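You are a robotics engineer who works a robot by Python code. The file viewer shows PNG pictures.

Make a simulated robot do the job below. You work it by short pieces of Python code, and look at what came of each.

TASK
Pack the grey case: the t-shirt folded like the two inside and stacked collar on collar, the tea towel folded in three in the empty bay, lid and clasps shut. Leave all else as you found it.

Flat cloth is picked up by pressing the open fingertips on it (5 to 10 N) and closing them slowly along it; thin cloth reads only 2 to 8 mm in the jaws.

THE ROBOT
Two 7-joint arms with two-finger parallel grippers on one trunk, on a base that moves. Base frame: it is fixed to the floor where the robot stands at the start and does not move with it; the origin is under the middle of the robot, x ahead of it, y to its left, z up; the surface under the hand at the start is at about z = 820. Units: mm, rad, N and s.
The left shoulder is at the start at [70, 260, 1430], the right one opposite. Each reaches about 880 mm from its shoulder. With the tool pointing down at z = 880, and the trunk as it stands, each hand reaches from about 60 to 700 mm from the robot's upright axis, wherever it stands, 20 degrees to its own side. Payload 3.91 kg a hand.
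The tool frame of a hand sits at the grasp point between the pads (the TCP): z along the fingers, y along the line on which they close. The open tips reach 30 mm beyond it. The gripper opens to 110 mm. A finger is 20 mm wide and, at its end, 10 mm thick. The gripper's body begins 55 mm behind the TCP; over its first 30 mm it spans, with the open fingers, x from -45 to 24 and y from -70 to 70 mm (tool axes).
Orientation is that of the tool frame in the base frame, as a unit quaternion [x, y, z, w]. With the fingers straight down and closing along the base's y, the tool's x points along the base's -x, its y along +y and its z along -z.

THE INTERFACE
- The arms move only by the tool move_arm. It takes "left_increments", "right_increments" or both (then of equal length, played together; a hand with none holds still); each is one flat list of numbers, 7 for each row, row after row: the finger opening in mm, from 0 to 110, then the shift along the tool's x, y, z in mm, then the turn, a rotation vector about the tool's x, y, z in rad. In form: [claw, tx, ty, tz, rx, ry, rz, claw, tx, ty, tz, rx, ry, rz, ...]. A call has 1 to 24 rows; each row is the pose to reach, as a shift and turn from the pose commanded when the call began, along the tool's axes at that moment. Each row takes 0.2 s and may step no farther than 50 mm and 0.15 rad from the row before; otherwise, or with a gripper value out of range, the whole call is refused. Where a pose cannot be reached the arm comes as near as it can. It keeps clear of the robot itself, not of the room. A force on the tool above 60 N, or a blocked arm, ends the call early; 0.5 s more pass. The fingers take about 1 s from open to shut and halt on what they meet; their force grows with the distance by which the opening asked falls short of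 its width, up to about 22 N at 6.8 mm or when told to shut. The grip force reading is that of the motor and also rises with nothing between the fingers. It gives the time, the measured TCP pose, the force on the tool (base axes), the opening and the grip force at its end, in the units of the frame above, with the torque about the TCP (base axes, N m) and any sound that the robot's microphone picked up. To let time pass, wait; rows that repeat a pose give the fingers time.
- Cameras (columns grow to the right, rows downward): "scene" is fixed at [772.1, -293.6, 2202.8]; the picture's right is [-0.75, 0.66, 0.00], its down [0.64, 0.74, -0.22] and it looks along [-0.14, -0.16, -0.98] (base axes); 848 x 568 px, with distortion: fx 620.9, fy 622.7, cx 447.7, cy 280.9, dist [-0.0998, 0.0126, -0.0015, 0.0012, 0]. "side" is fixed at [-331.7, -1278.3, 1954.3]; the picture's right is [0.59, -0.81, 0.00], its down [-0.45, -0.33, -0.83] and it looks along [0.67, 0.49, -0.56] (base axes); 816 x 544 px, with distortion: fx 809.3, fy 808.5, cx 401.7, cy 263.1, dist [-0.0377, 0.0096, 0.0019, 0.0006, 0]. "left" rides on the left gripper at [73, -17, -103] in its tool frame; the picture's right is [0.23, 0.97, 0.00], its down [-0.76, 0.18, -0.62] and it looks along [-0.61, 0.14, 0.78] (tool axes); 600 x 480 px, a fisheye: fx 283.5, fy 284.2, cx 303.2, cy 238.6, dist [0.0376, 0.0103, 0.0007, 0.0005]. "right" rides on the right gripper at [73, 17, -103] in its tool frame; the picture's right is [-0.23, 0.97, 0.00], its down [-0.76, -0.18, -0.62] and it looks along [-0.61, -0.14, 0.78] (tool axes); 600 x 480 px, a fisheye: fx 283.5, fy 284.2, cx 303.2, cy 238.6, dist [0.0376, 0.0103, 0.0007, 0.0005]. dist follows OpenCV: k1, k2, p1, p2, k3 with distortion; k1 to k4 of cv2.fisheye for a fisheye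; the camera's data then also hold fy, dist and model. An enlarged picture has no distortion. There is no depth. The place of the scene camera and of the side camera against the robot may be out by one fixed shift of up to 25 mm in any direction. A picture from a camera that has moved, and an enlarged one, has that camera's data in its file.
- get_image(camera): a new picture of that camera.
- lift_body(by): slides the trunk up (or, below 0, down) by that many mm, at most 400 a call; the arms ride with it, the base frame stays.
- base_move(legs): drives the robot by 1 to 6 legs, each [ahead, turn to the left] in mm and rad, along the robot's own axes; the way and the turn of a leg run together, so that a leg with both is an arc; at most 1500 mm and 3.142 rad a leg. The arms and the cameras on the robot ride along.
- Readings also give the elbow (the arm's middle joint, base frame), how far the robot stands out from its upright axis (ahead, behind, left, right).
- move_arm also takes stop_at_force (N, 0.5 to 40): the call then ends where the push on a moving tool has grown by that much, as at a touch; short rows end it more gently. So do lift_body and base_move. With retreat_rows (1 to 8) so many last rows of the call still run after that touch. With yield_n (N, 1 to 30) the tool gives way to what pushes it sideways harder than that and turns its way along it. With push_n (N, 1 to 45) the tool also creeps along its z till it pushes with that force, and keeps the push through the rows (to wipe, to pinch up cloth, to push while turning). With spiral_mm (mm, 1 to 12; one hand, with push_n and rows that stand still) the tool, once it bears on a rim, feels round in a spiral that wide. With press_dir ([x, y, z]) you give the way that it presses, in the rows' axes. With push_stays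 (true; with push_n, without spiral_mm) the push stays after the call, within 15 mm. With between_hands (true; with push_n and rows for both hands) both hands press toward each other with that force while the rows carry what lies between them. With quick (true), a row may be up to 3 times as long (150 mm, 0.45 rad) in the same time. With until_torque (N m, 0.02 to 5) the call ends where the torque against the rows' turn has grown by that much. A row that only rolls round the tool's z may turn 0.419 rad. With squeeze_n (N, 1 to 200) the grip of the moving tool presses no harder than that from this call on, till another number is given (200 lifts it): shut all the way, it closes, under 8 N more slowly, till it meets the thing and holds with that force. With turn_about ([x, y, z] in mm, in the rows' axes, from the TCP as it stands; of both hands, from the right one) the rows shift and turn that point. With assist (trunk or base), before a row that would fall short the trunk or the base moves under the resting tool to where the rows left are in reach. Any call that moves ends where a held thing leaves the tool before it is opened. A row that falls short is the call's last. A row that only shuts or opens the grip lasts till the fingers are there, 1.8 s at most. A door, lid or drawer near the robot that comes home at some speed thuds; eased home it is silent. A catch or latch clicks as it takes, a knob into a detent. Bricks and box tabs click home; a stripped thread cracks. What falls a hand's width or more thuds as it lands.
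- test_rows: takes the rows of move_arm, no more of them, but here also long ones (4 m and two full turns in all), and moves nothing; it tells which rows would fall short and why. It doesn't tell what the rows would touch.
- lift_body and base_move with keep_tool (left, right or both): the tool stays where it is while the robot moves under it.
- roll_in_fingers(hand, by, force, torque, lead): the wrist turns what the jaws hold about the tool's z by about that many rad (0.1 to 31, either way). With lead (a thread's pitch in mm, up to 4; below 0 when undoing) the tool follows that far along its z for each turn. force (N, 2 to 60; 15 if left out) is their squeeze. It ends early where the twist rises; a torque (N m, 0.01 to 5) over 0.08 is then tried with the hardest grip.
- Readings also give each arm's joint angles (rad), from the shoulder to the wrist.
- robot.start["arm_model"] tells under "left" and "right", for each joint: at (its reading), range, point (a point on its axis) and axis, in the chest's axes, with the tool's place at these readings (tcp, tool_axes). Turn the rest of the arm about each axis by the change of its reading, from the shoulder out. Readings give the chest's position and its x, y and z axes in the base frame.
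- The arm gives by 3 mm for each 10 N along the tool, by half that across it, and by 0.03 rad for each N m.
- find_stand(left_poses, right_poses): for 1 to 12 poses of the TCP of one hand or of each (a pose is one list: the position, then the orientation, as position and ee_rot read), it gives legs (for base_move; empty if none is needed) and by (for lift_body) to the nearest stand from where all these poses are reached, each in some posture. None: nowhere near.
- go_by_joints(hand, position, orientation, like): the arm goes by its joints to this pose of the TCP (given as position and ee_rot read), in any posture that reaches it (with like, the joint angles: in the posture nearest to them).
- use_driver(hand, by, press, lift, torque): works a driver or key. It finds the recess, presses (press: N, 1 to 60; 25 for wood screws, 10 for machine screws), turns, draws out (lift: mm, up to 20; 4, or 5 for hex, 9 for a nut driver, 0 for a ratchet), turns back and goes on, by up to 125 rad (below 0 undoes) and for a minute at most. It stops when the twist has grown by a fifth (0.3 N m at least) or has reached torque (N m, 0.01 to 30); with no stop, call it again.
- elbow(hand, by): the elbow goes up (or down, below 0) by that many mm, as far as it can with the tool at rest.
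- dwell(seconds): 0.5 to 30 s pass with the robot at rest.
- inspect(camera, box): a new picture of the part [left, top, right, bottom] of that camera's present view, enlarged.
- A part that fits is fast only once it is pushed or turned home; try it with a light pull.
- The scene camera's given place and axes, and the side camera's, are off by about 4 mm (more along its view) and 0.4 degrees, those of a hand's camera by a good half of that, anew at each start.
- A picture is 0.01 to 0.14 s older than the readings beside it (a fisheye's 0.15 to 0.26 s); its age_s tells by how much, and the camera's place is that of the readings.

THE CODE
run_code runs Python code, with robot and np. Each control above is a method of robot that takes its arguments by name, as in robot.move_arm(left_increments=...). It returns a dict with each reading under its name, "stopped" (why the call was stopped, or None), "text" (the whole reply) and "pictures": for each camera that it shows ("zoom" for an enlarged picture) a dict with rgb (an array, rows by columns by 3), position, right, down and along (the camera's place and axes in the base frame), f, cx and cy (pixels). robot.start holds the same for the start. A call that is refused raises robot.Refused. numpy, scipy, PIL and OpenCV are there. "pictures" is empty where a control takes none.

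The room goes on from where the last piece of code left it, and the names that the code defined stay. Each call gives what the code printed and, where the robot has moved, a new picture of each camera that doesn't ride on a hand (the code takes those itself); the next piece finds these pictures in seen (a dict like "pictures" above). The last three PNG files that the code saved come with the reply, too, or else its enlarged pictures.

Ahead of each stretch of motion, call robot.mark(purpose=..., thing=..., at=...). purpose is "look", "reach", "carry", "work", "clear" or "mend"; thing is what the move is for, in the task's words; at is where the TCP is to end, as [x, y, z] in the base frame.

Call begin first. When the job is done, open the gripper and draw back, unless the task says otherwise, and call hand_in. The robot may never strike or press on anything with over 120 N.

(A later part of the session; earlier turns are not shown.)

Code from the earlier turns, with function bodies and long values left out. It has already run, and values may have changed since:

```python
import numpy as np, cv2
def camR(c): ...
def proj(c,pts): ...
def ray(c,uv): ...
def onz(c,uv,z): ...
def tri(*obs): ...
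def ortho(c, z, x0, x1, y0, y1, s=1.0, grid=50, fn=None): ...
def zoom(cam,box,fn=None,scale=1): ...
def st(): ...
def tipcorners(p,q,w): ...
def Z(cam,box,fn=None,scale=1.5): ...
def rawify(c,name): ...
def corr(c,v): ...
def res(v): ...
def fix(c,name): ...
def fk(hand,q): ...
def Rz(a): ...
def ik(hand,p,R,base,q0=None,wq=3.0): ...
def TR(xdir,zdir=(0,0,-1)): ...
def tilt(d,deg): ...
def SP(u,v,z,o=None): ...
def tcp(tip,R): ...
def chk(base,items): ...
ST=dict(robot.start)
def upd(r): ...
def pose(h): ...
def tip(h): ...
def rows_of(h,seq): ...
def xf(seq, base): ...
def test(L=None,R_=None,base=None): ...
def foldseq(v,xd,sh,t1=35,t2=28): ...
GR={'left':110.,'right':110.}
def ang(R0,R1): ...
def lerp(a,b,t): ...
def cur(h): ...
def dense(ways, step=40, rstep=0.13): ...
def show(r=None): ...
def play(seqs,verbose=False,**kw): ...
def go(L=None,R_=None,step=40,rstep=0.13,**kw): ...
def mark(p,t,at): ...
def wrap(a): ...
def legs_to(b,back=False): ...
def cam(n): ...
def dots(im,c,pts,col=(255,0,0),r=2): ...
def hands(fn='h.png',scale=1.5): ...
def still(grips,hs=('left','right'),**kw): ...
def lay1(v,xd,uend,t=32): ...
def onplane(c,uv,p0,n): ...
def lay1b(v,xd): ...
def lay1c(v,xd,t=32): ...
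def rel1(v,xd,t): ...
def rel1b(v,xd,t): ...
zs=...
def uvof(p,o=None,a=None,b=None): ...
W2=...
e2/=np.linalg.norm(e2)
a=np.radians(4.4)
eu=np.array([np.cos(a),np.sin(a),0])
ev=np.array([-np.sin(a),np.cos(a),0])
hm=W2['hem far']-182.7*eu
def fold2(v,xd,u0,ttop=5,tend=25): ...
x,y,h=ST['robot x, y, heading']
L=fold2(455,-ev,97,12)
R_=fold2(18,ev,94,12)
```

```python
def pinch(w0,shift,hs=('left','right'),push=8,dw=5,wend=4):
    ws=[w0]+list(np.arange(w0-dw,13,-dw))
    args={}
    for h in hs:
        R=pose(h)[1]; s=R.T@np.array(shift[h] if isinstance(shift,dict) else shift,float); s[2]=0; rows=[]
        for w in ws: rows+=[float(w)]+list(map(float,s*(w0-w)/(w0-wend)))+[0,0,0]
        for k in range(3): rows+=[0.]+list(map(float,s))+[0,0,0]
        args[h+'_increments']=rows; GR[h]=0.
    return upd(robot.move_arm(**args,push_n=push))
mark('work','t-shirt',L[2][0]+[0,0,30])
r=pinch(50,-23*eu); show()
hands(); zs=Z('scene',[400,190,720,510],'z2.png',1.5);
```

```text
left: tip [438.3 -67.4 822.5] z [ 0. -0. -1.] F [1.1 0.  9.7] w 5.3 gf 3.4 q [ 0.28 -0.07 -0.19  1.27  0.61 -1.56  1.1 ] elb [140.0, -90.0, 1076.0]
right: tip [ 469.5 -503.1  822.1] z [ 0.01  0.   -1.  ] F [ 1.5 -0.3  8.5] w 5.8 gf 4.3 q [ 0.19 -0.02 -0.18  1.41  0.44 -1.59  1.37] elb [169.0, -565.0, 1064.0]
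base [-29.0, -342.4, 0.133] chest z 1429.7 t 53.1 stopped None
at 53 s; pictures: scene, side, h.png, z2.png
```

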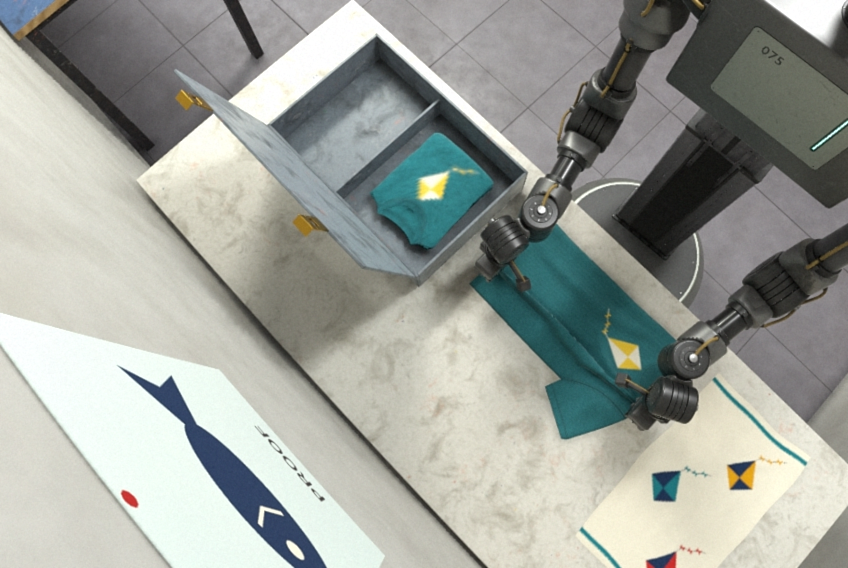

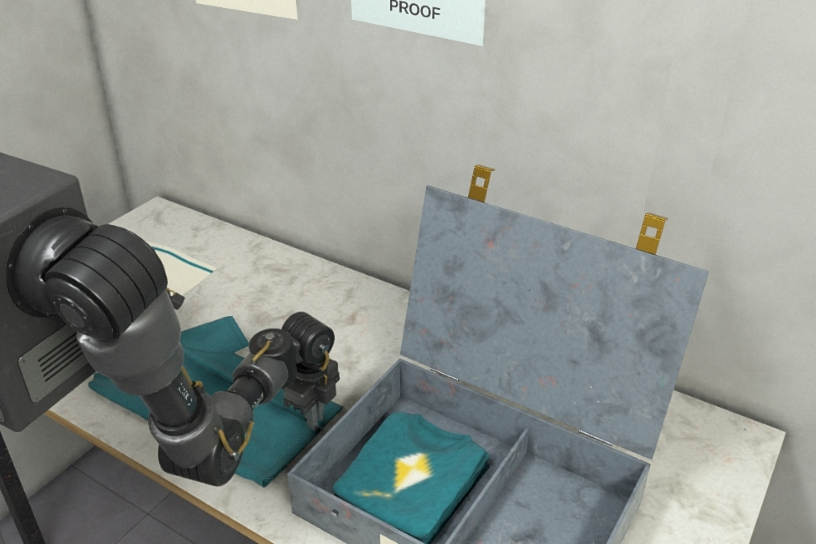

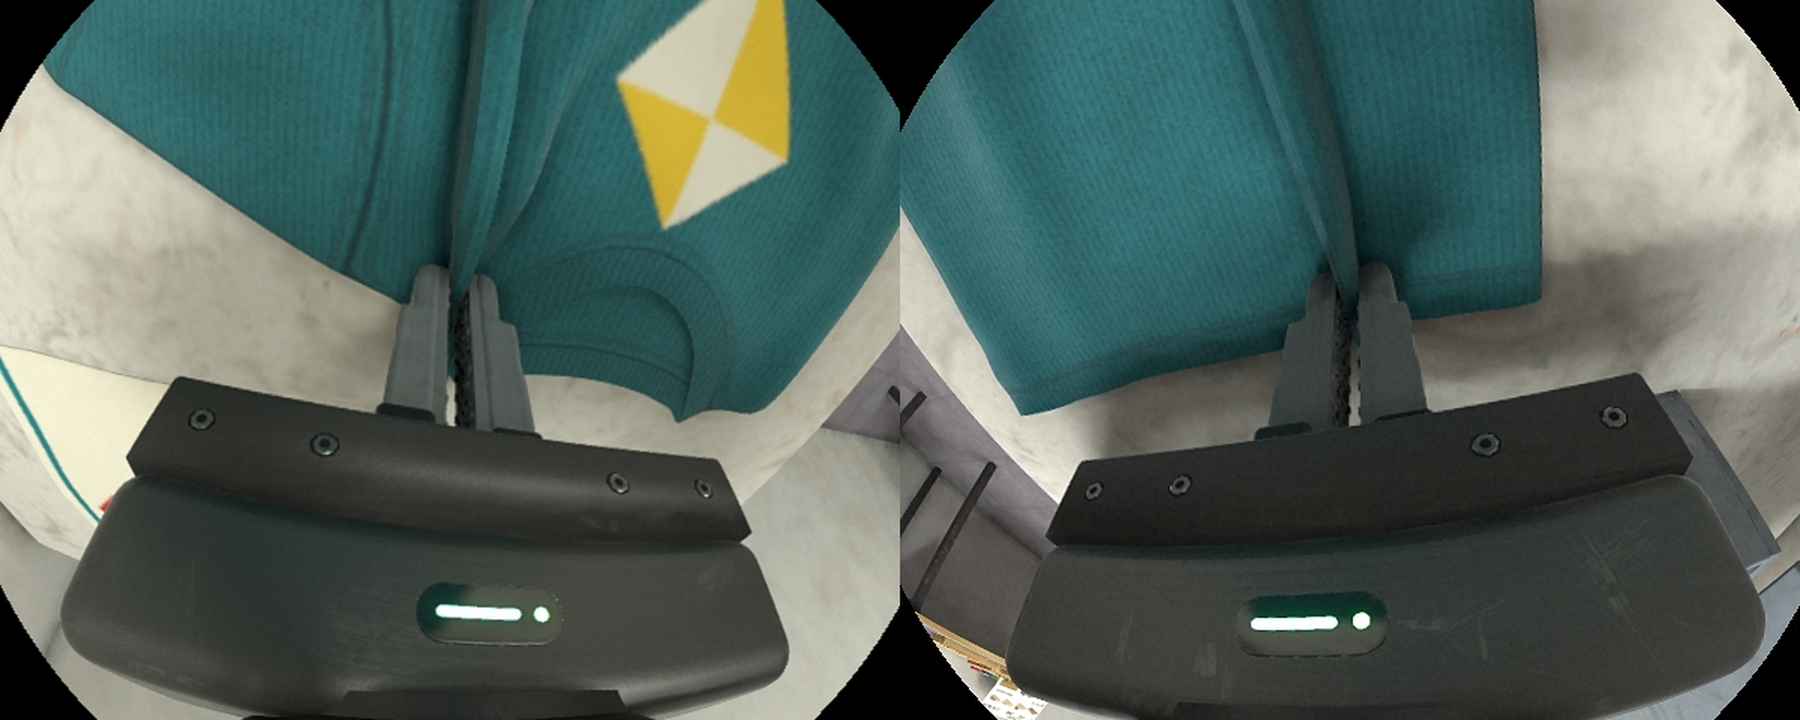

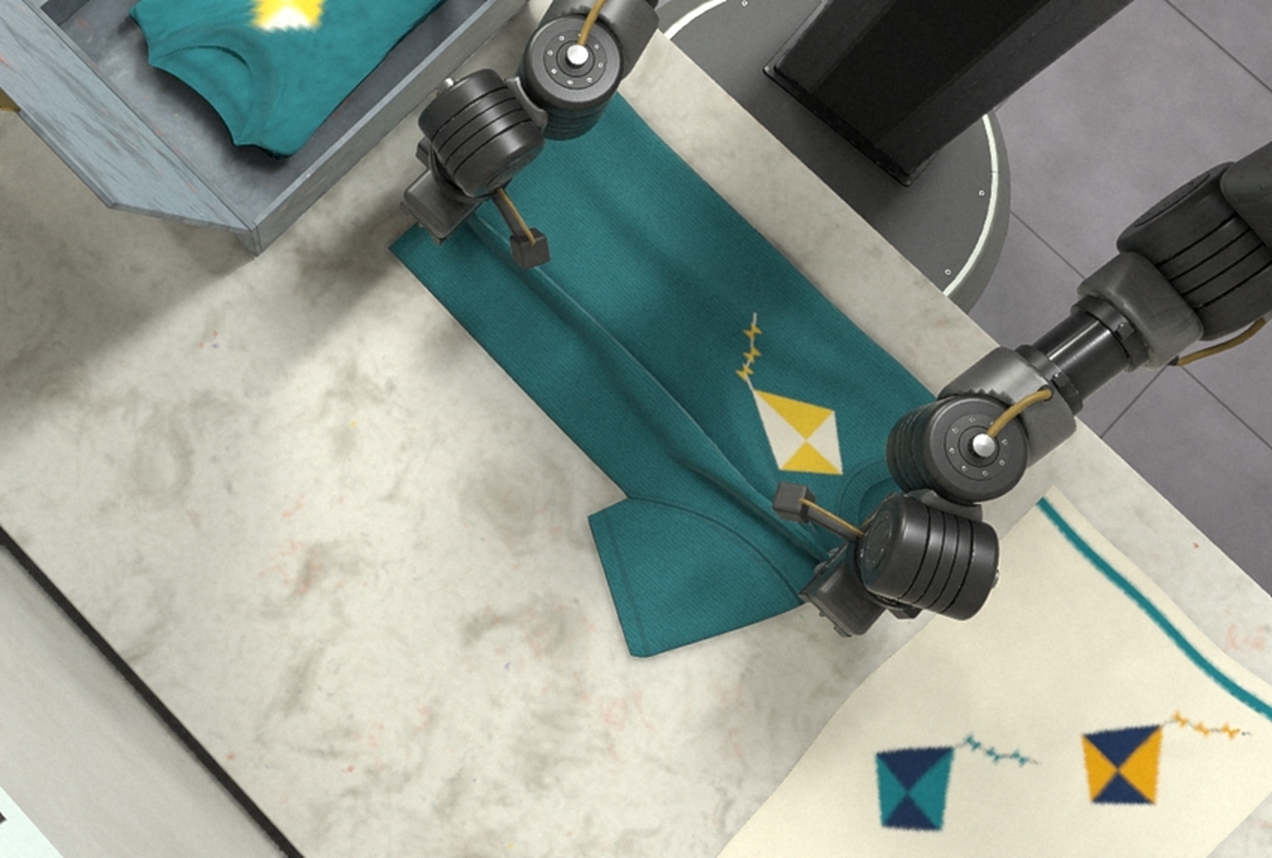

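```python
r=upd(robot.dwell(seconds=0.5)); show()
if min(ST['left_finger_force'],ST['right_finger_force'])<15:
    r=upd(robot.move_arm(left_increments=[0,0,0,-3,0,0,0]*3,right_increments=[0,0,0,-3,0,0,0]*3)); show()
```

```text
left: tip [438.3 -67.4 822.5] z [ 0. -0. -1.] F [ 1.8 -0.5  8.8] w 5.3 gf 3.5 q [ 0.28 -0.07 -0.19  1.27  0.61 -1.56  1.1 ] elb [140.0, -90.0, 1076.0]
right: tip [ 469.4 -503.3  822.1] z [ 0.01  0.   -1.  ] F [1.6 0.1 8.2] w 5.8 gf 4.0 q [ 0.19 -0.02 -0.18  1.41  0.44 -1.59  1.37] elb [169.0, -565.0, 1064.0]
base [-29.0, -342.4, 0.133] chest z 1429.7 t 53.6 stopped None
left: tip [437.5 -67.3 822.8] z [ 0. -0. -1.] F [ 0.9 -0.6  3. ] w 5.1 gf 3.0 q [ 0.28 -0.06 -0.2   1.28  0.62 -1.56  1.11] elb [139.0, -89.0, 1076.0]
right: tip [ 467.9 -503.4  822.5] z [ 0.01  0.   -1.  ] F [0.9 0.2 2. ] w 5.8 gf 3.7 q [ 0.18 -0.02 -0.18  1.42  0.44 -1.6   1.37] elb [168.0, -566.0, 1063.0]
base [-29.1, -342.5, 0.133] chest z 1429.5 t 54.3 stopped None
at 54 s; pictures: scene, side
```

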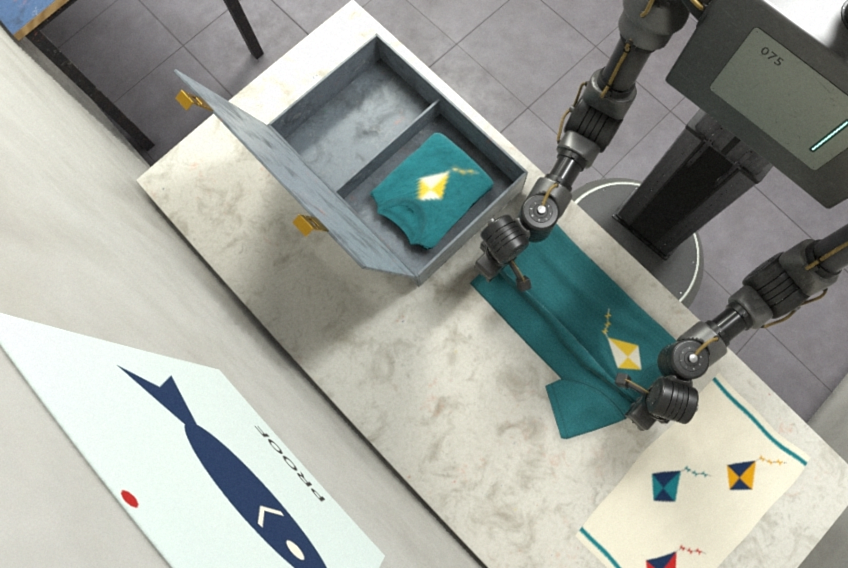

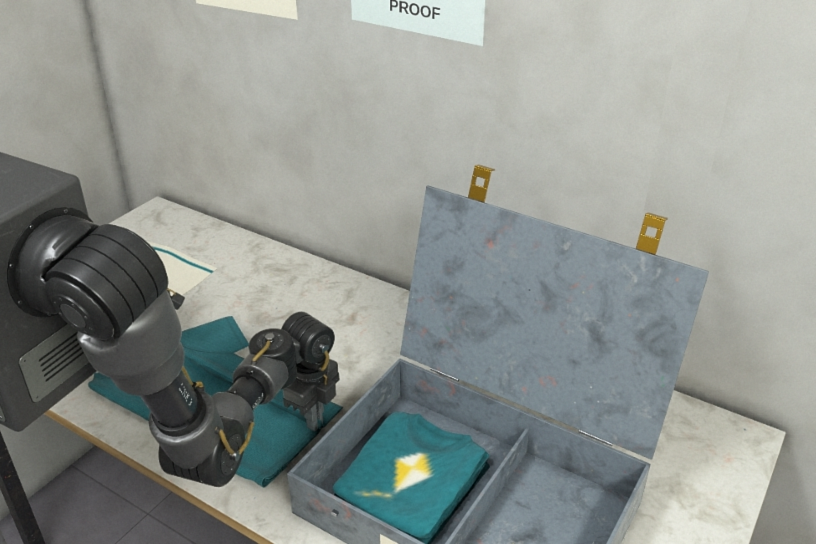

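```python
r=still([0,0],squeeze_n=20); show()
```

```text
left: tip [437.4 -67.4 822.8] z [ 0. -0. -1.] F [ 1.2 -0.6  3.4] w 5.1 gf 3.5 q [ 0.28 -0.06 -0.2   1.28  0.61 -1.56  1.11] elb [139.0, -90.0, 1076.0]
right: tip [ 467.8 -503.6  822.4] z [ 0.01  0.   -1.  ] F [0.9 0.3 2.6] w 5.8 gf 4.0 q [ 0.18 -0.02 -0.18  1.42  0.44 -1.6   1.37] elb [168.0, -566.0, 1064.0]
base [-29.0, -342.5, 0.133] chest z 1429.6 t 54.9 stopped None
at 55 s; pictures: scene, side
```

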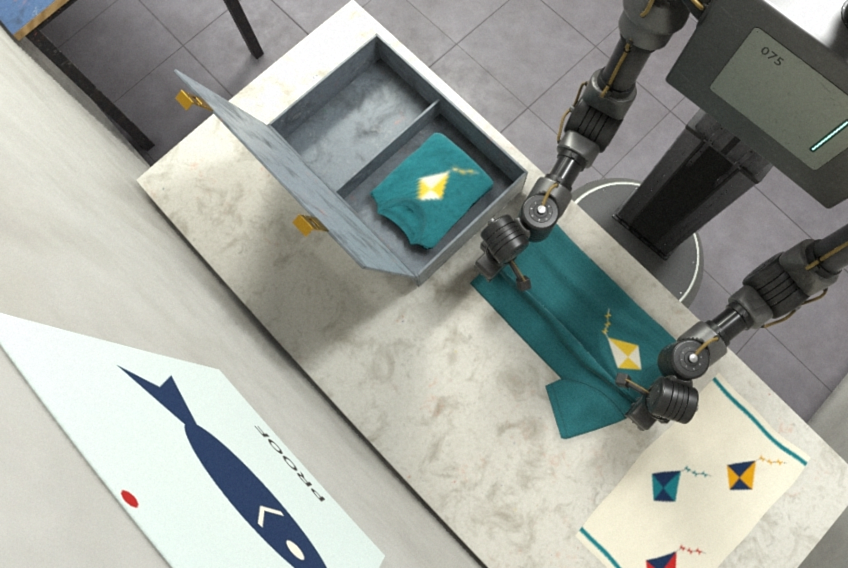

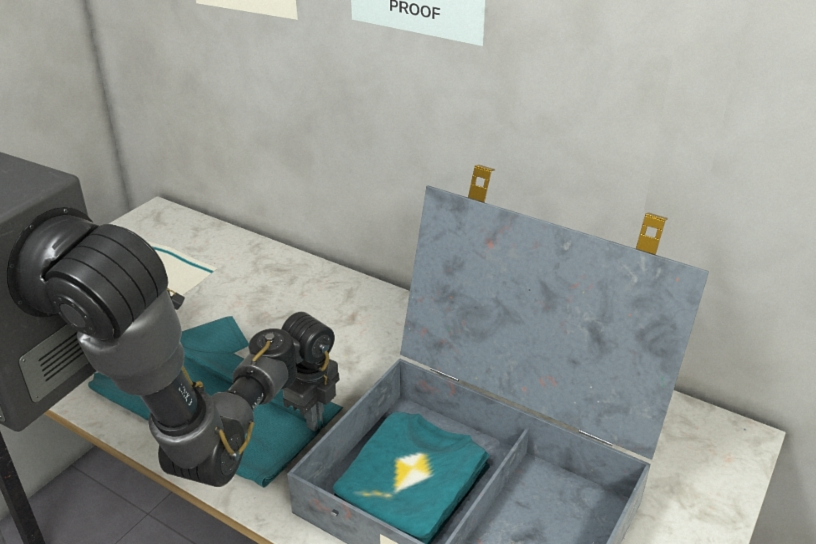

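```python
mark('work','t-shirt',L[6][0]+[0,0,30])
go([(SP(72,455,838),TR(-ev),0)],[(SP(69,18,838),TR(ev),0)],step=6,squeeze_n=200); show()
hands();
```

```text
left: tip [437.6 -66.2 836.9] z [ 0. -0. -1.] F [ 0.  -0.5  0. ] w 5.1 gf 2.9 q [ 0.28 -0.04 -0.23  1.33  0.64 -1.62  1.12] elb [138.0, -81.0, 1075.0]
right: tip [ 468.1 -503.2  837. ] z [ 0. -0. -1.] F [ 0.2 -0.1 -0.5] w 5.8 gf 4.6 q [ 0.19 -0.   -0.21  1.46  0.45 -1.66  1.39] elb [171.0, -572.0, 1064.0]
base [-29.0, -342.5, 0.133] chest z 1429.6 t 56.0 stopped None
at 56 s; pictures: scene, side, h.png
```

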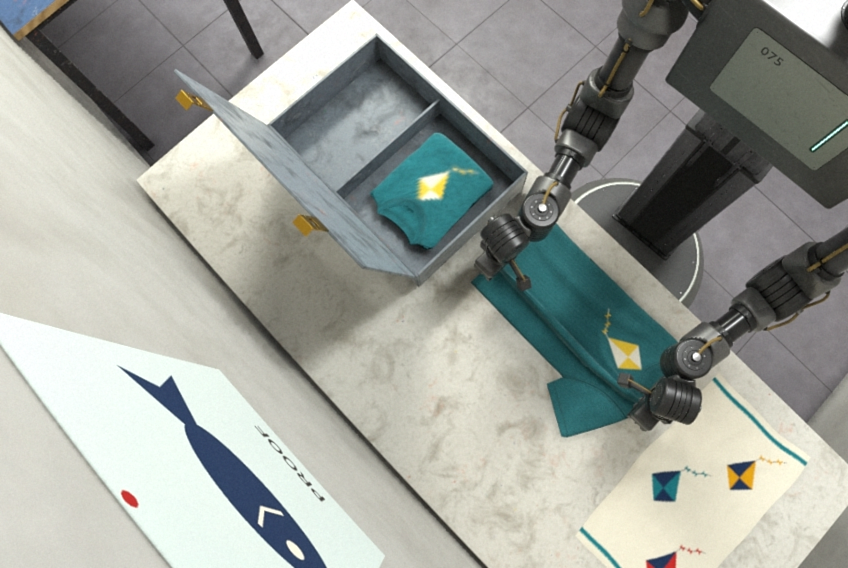

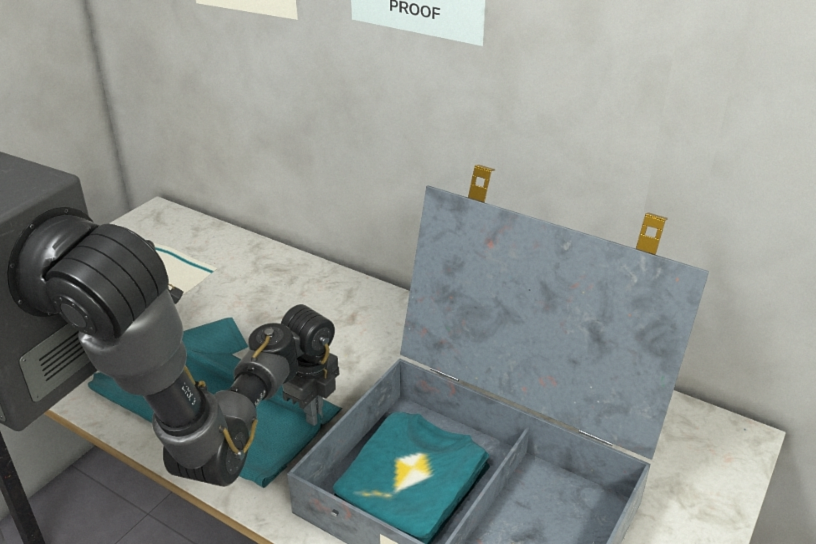

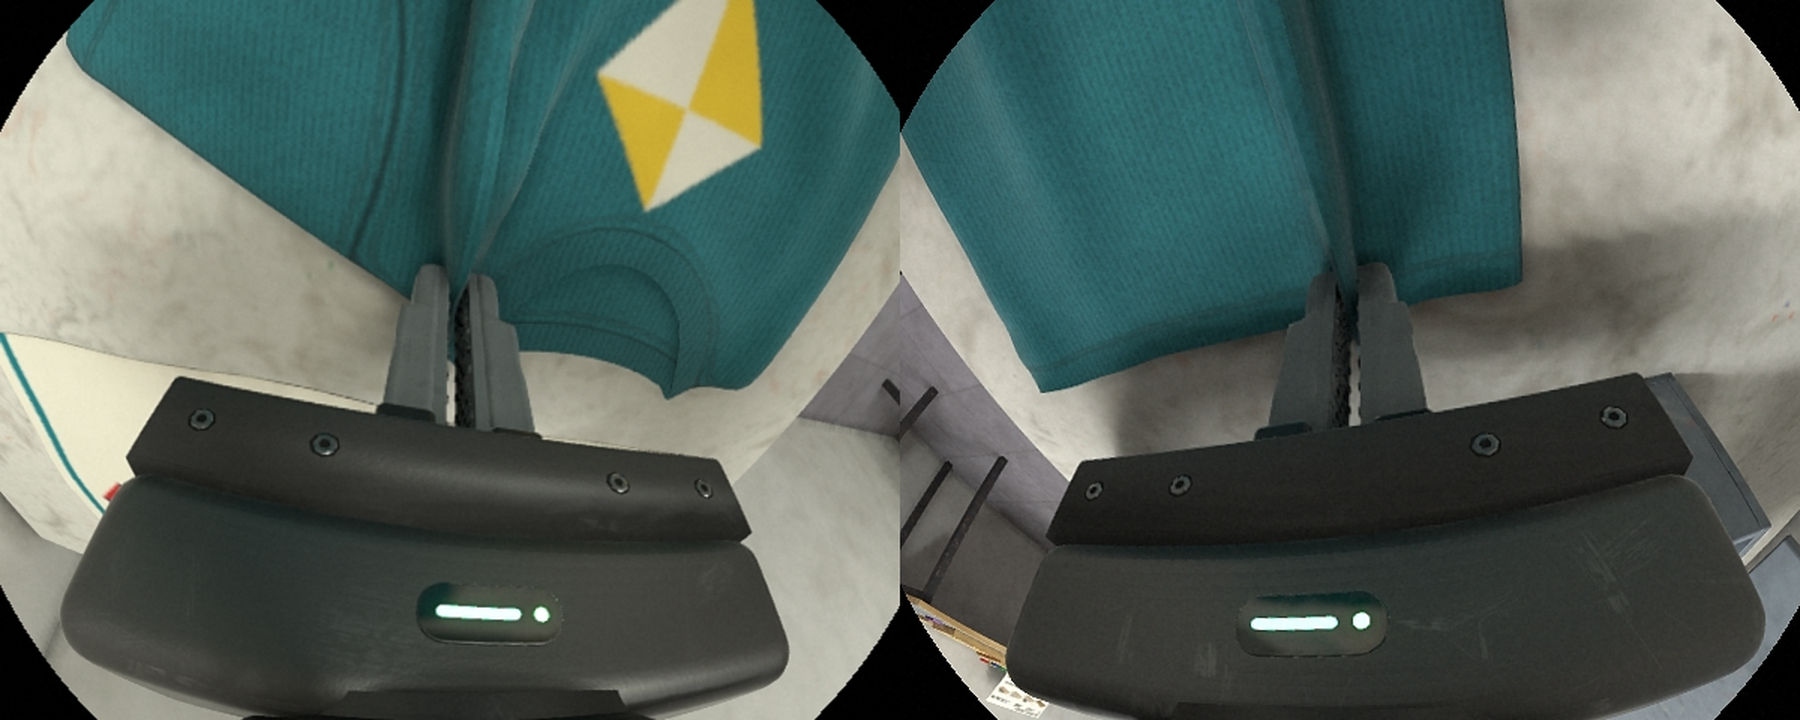

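```python
go(L[3:5],R_[3:5],step=18); show()
hands(); zs=Z('scene',[400,190,720,510],'z2.png',1.5); Z('side',[225,360,365,500],'z1.png',1.3);
```

```text
left: tip [369.5 -72.7 919.7] z [ 0.13  0.01 -0.99] F [-0.1 -0.1 -0.2] w 5.1 gf 3.6 q [ 0.12  0.22 -0.52  1.91  0.73 -1.86  1.35] elb [64.0, -2.0, 1063.0]
right: tip [ 400.8 -507.5  919.8] z [ 0.12  0.01 -0.99] F [ 0.5  0.4 -0.2] w 5.8 gf 3.6 q [ 0.02  0.19 -0.43  1.99  0.5  -1.85  1.6 ] elb [115.0, -648.0, 1057.0]
base [-29.0, -342.4, 0.133] chest z 1429.6 t 58.1 stopped None
at 59 s; pictures: scene, side, h.png, z2.png, z1.png
```

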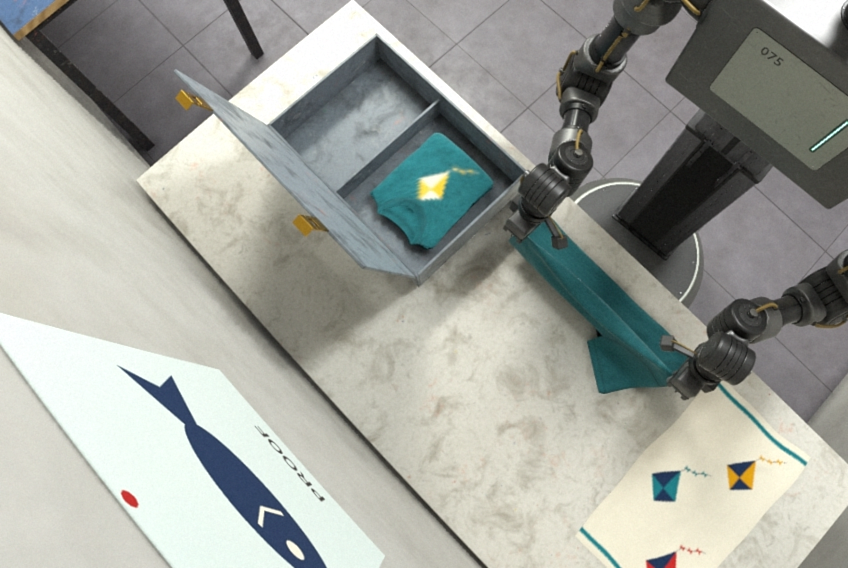

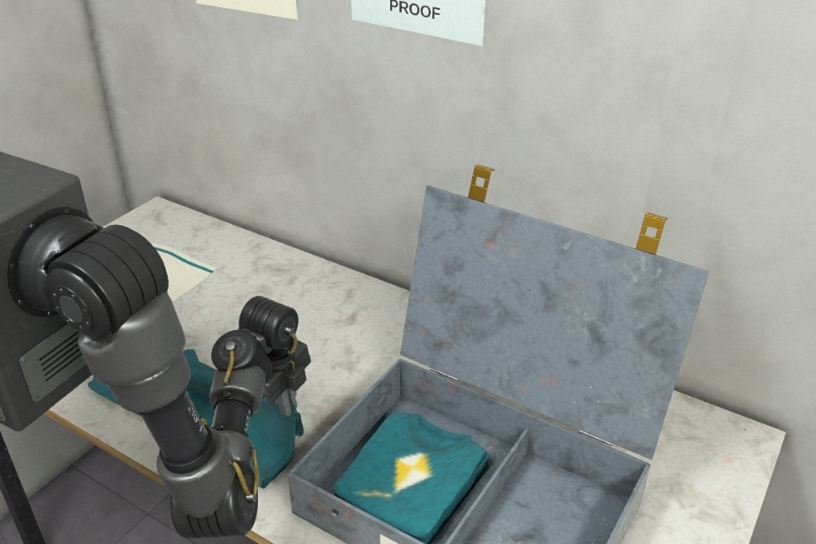

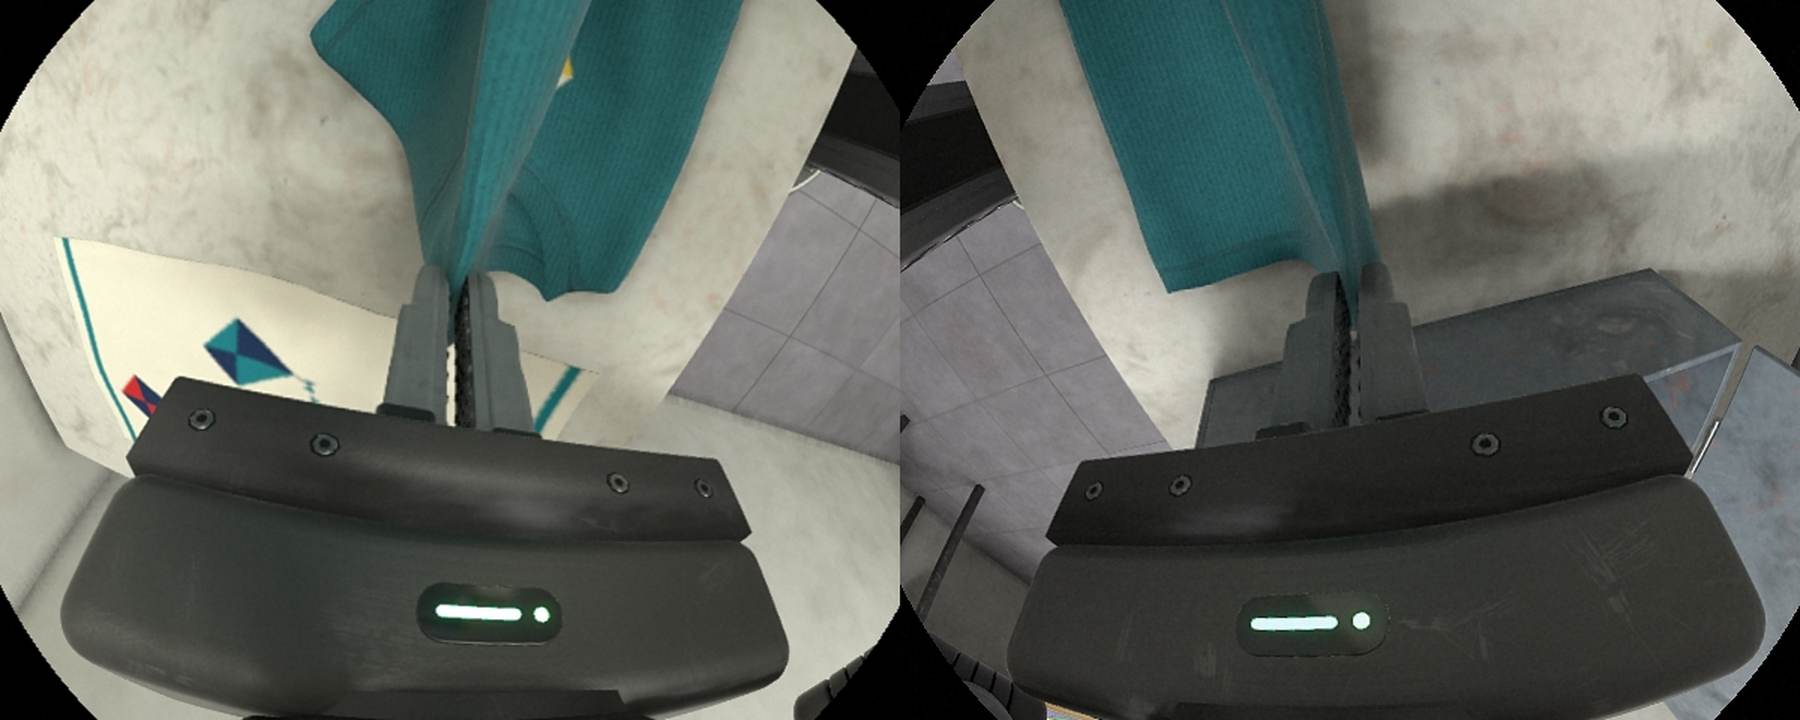

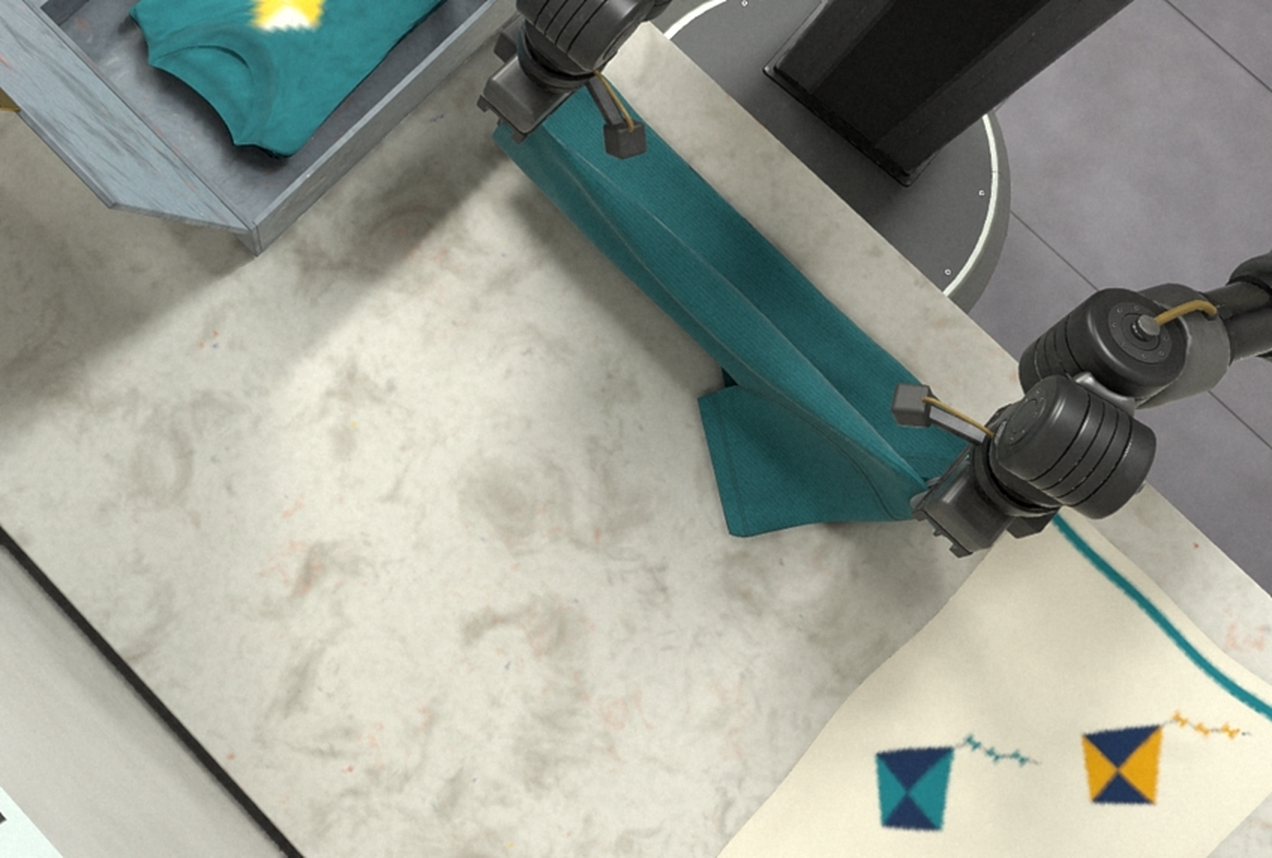

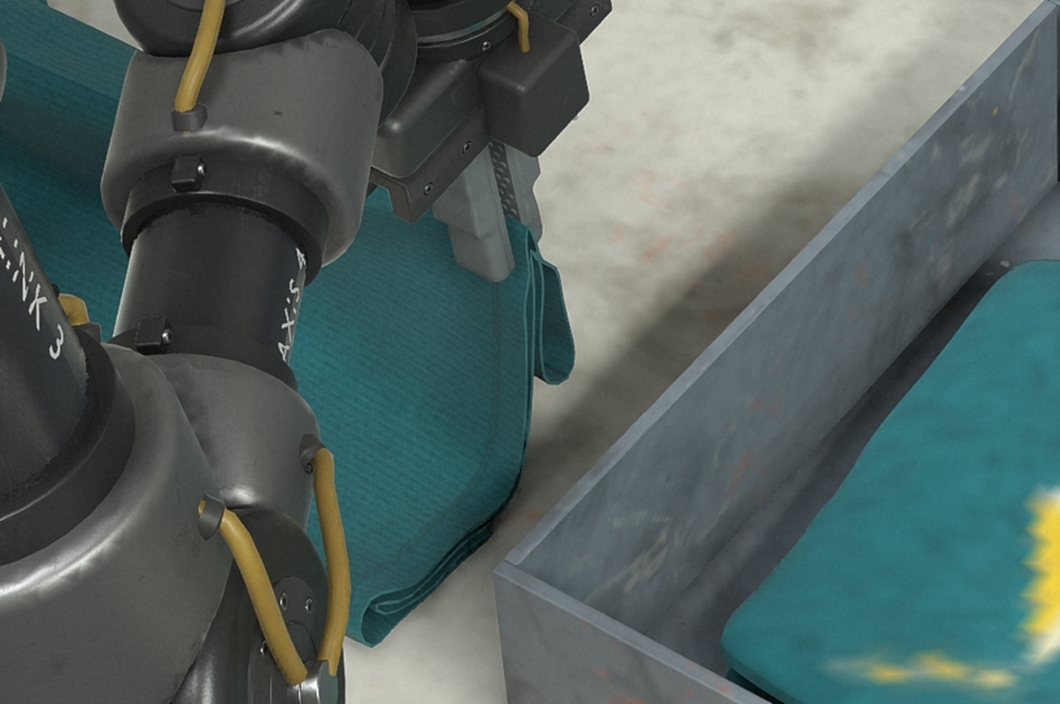

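```python
La=[(SP(74-135,456,985),TR(-ev,tilt(eu,12)),0)]; Ra=[(SP(71-135,17,985),TR(ev,tilt(eu,12)),0)]
d=dense({'left':La,'right':Ra},18); r=test(d['left'],d['right'])
if 'every' in r['text']:
    play(d); show()
    hands(); zs=Z('scene',[480,190,760,470],'z2.png',1.5); Z('side',[205,340,365,500],'z1.png',1.3);
```

```text
every row is in reach
left: tip [303.8 -75.9 985.6] z [ 0.2   0.02 -0.98] F [-0.1 -0.4 -0.3] w 5.1 gf 2.9 q [ 0.06  0.43 -0.68  2.3   0.63 -1.97  1.69] elb [28.0, 67.0, 1079.0]
right: tip [ 334.7 -513.7  985.3] z [ 0.21  0.01 -0.98] F [ 0.1  0.2 -0.3] w 5.8 gf 3.7 q [-0.06  0.38 -0.59  2.36  0.37 -1.96  1.95] elb [93.0, -715.0, 1071.0]
base [-29.0, -342.4, 0.133] chest z 1429.6 t 60.3 stopped None
at 61 s; pictures: scene, side, h.png, z2.png, z1.png
```

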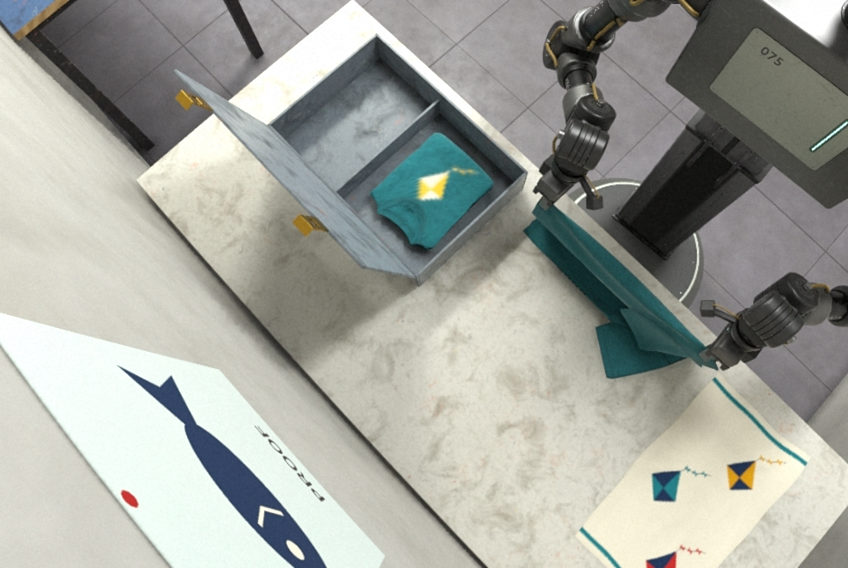

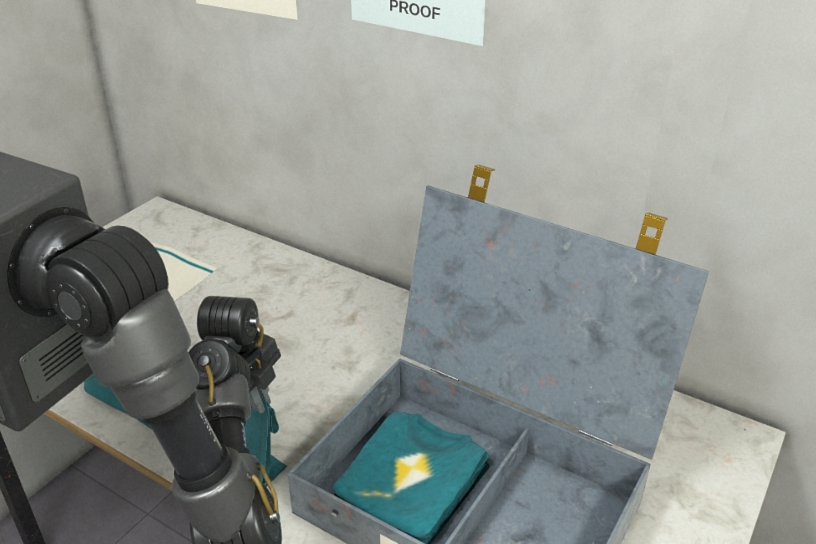

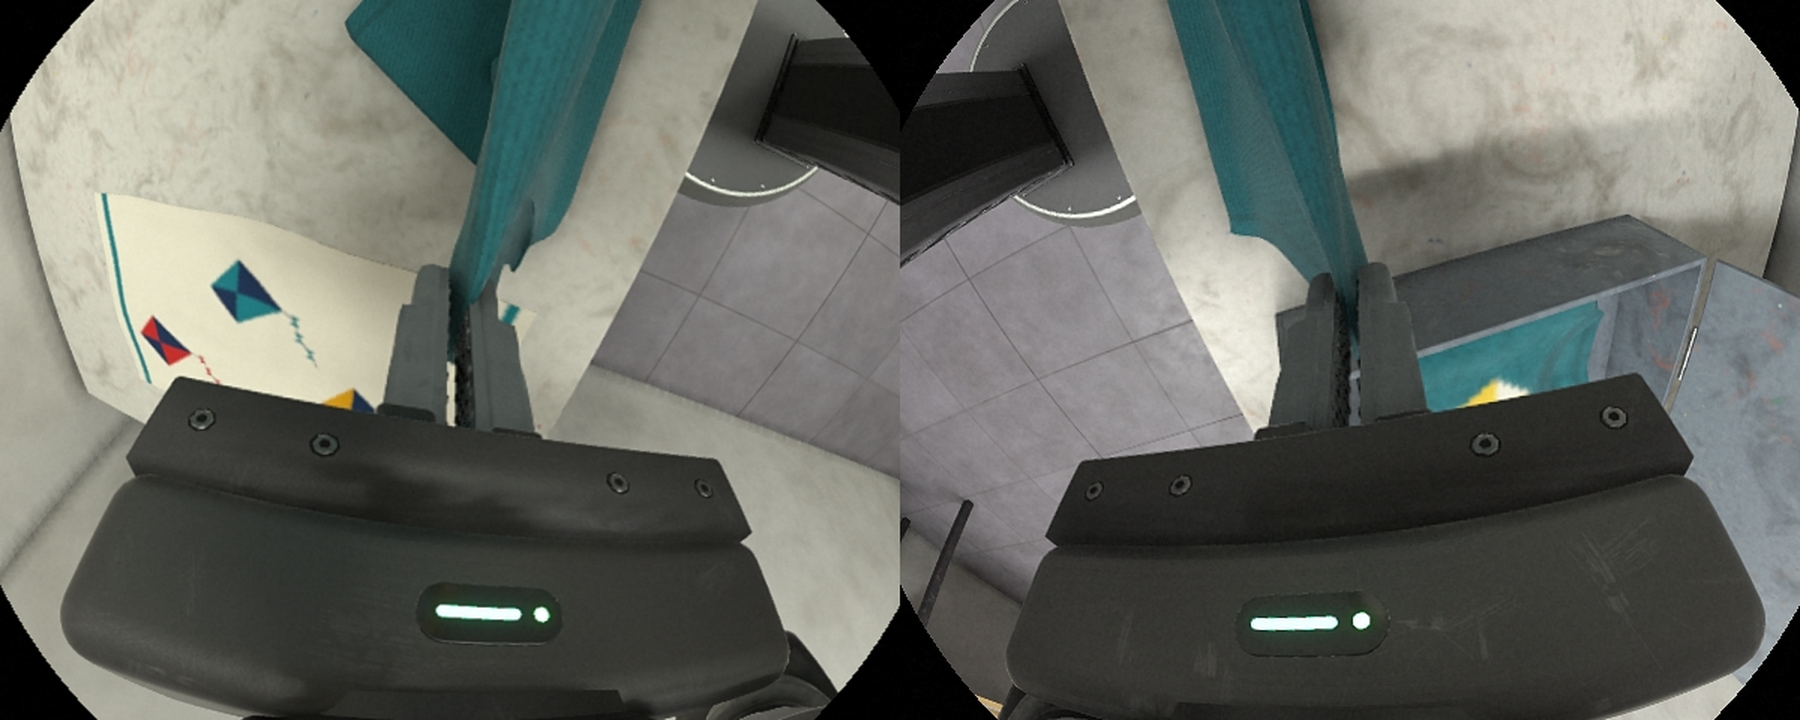

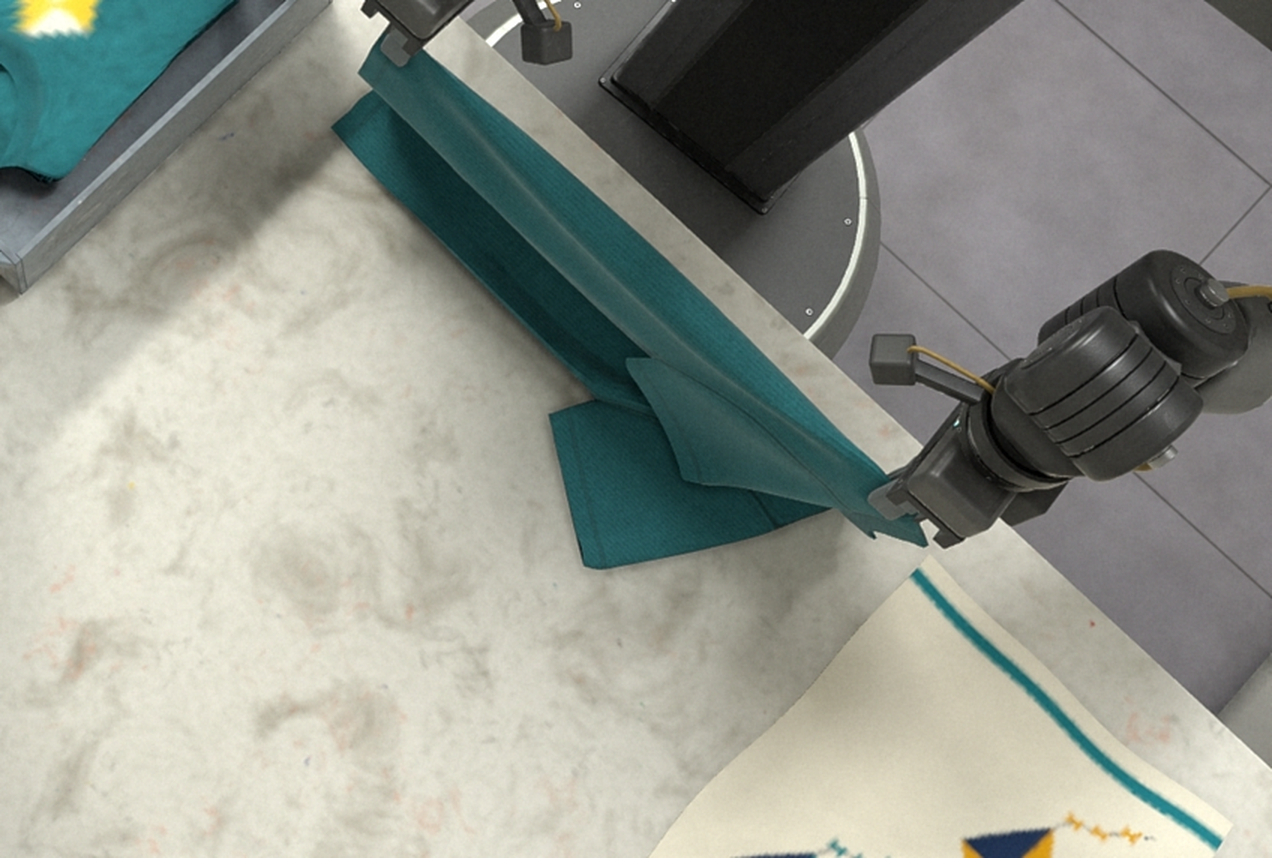

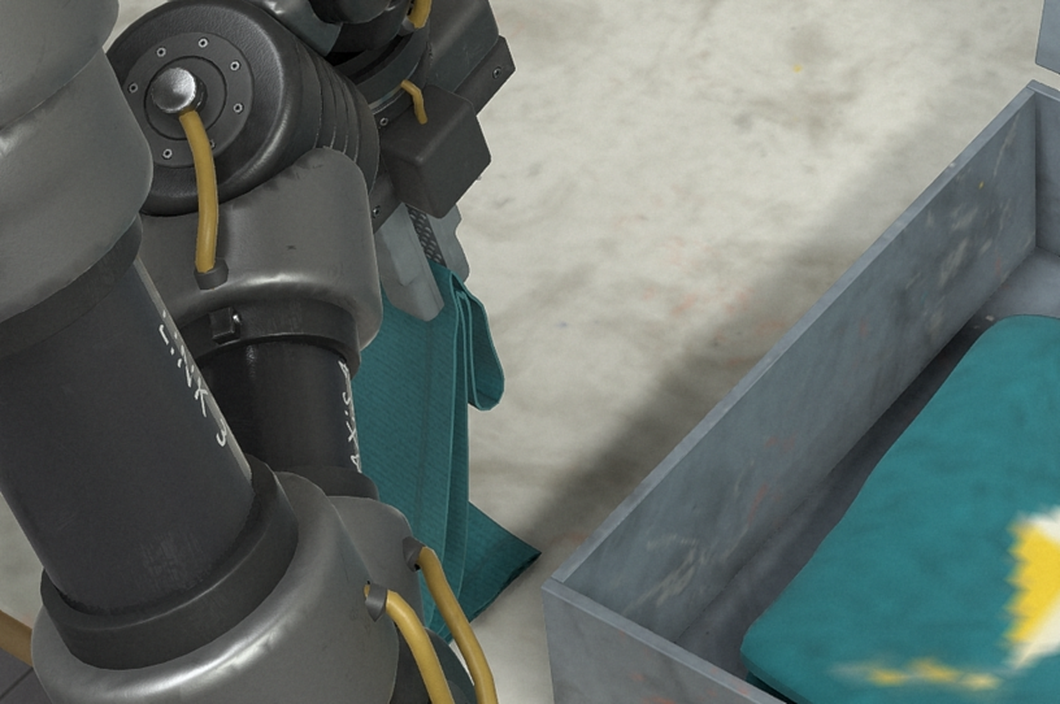

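```python
for k,uv in {'sleeve1 tip':(590,567),'sleeve1 low':(549,413),'armpit1':(596,400),'flap hem':(332,127)}.items(): p=onz(zs,uv,823); print(k,p.round(1),uvof(p))
for z in (827,840,860): p=onz(zs,(688,480),z); print('sleeve2 tip',z,uvof(p))
zl=Z('left',[270,0,430,140],'z1.png',1.3); zs2=Z('scene',[590,290,720,390],'z2.png',1.3)
```

```text
sleeve1 tip [ 445.8 -152.6  823. ] (73.6, 368.7)
sleeve1 low [ 389.1 -255.8  823. ] (9.1, 270.2)
armpit1 [ 355.3 -239.8  823. ] (-23.4, 288.7)
flap hem [ 361.4 -529.9  823. ] (-39.6, -1.0)
sleeve2 tip 827 (-25.4, 377.2)
sleeve2 tip 840 (-21.5, 375.4)
sleeve2 tip 860 (-15.4, 372.6)
at 61 s; pictures: z1.png, z2.png
```

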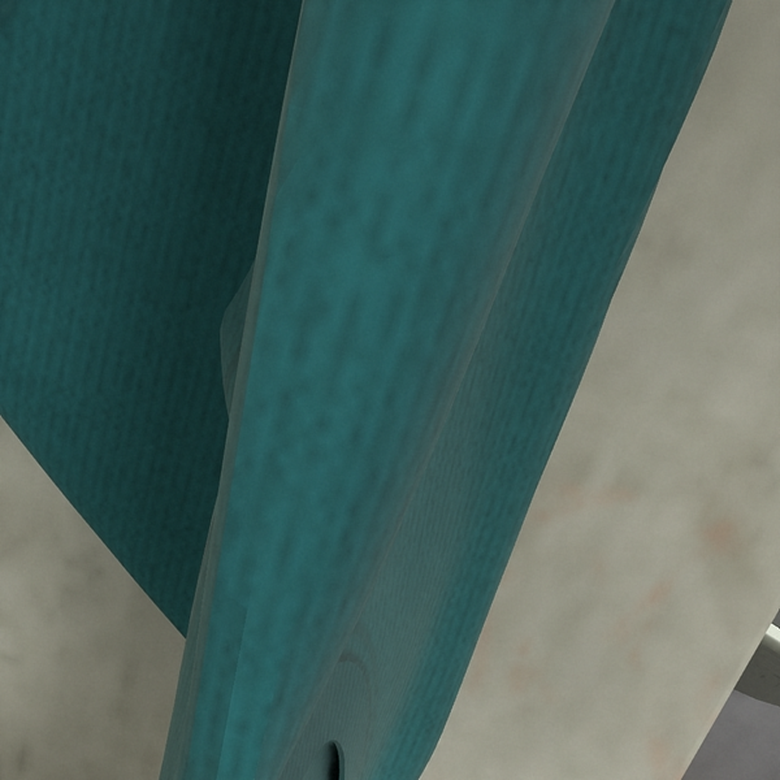

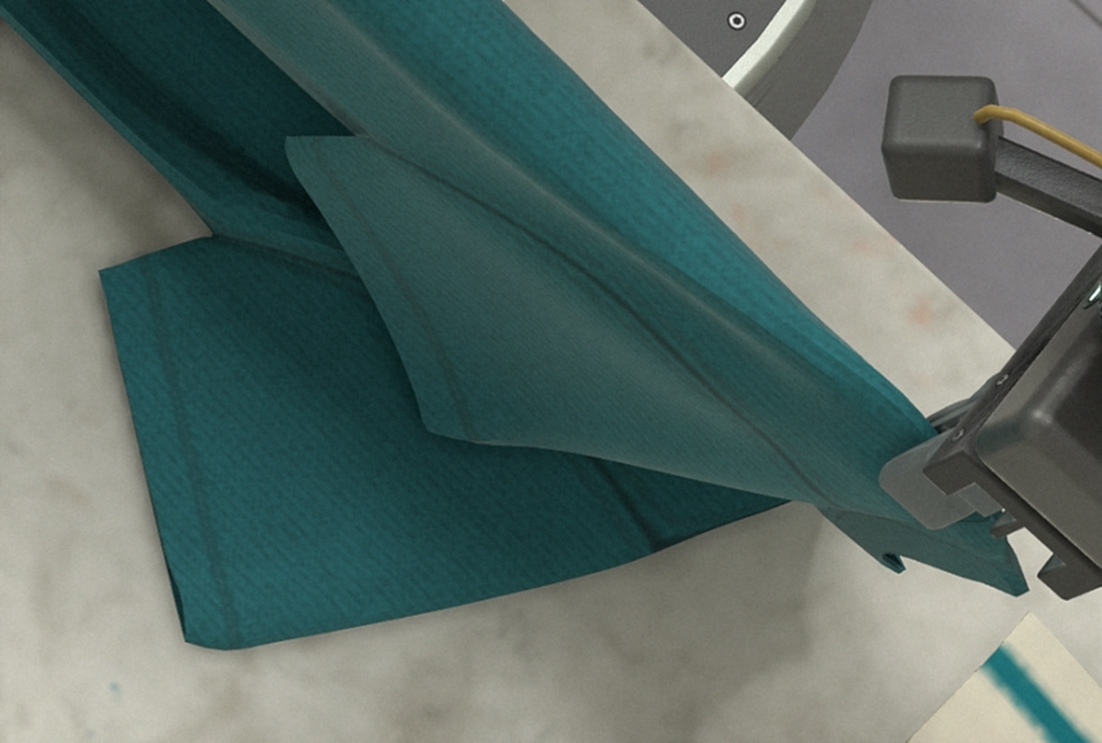

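```python
for tt in (14,18,22):
    La=[(SP(74-150,456,997),TR(-ev,tilt(eu,tt-2)),0),(SP(74-170,456,996),TR(-ev,tilt(eu,tt)),0)]; Ra=[(SP(71-150,17,995),TR(ev,tilt(eu,tt-2)),0),(SP(71-165,17,994),TR(ev,tilt(eu,tt)),0)]
    d=dense({'left':La,'right':Ra},12); print(tt); r=test(d['left'],d['right'])
    if 'every' in r['text']:
        play(d); show()
        hands(); zs=Z('scene',[480,190,760,470],'z2.png',1.5); break
```

```text
14
every row is in reach
left: tip [270.7 -78.  995.4] z [ 0.25  0.02 -0.97] F [ 0.4 -0.3 -0.9] w 5.1 gf 2.7 q [-0.02  0.5  -0.71  2.42  0.56 -1.93  1.82] elb [-3.0, 87.0, 1087.0]
right: tip [ 306.3 -515.8  994.4] z [ 0.24  0.02 -0.97] F [-0.2  0.7 -0.4] w 5.8 gf 4.1 q [-0.11  0.43 -0.62  2.46  0.3  -1.94  2.08] elb [75.0, -735.0, 1078.0]
base [-29.0, -342.5, 0.133] chest z 1429.6 t 62.5 stopped None
at 63 s; pictures: scene, side, h.png, z2.png
```

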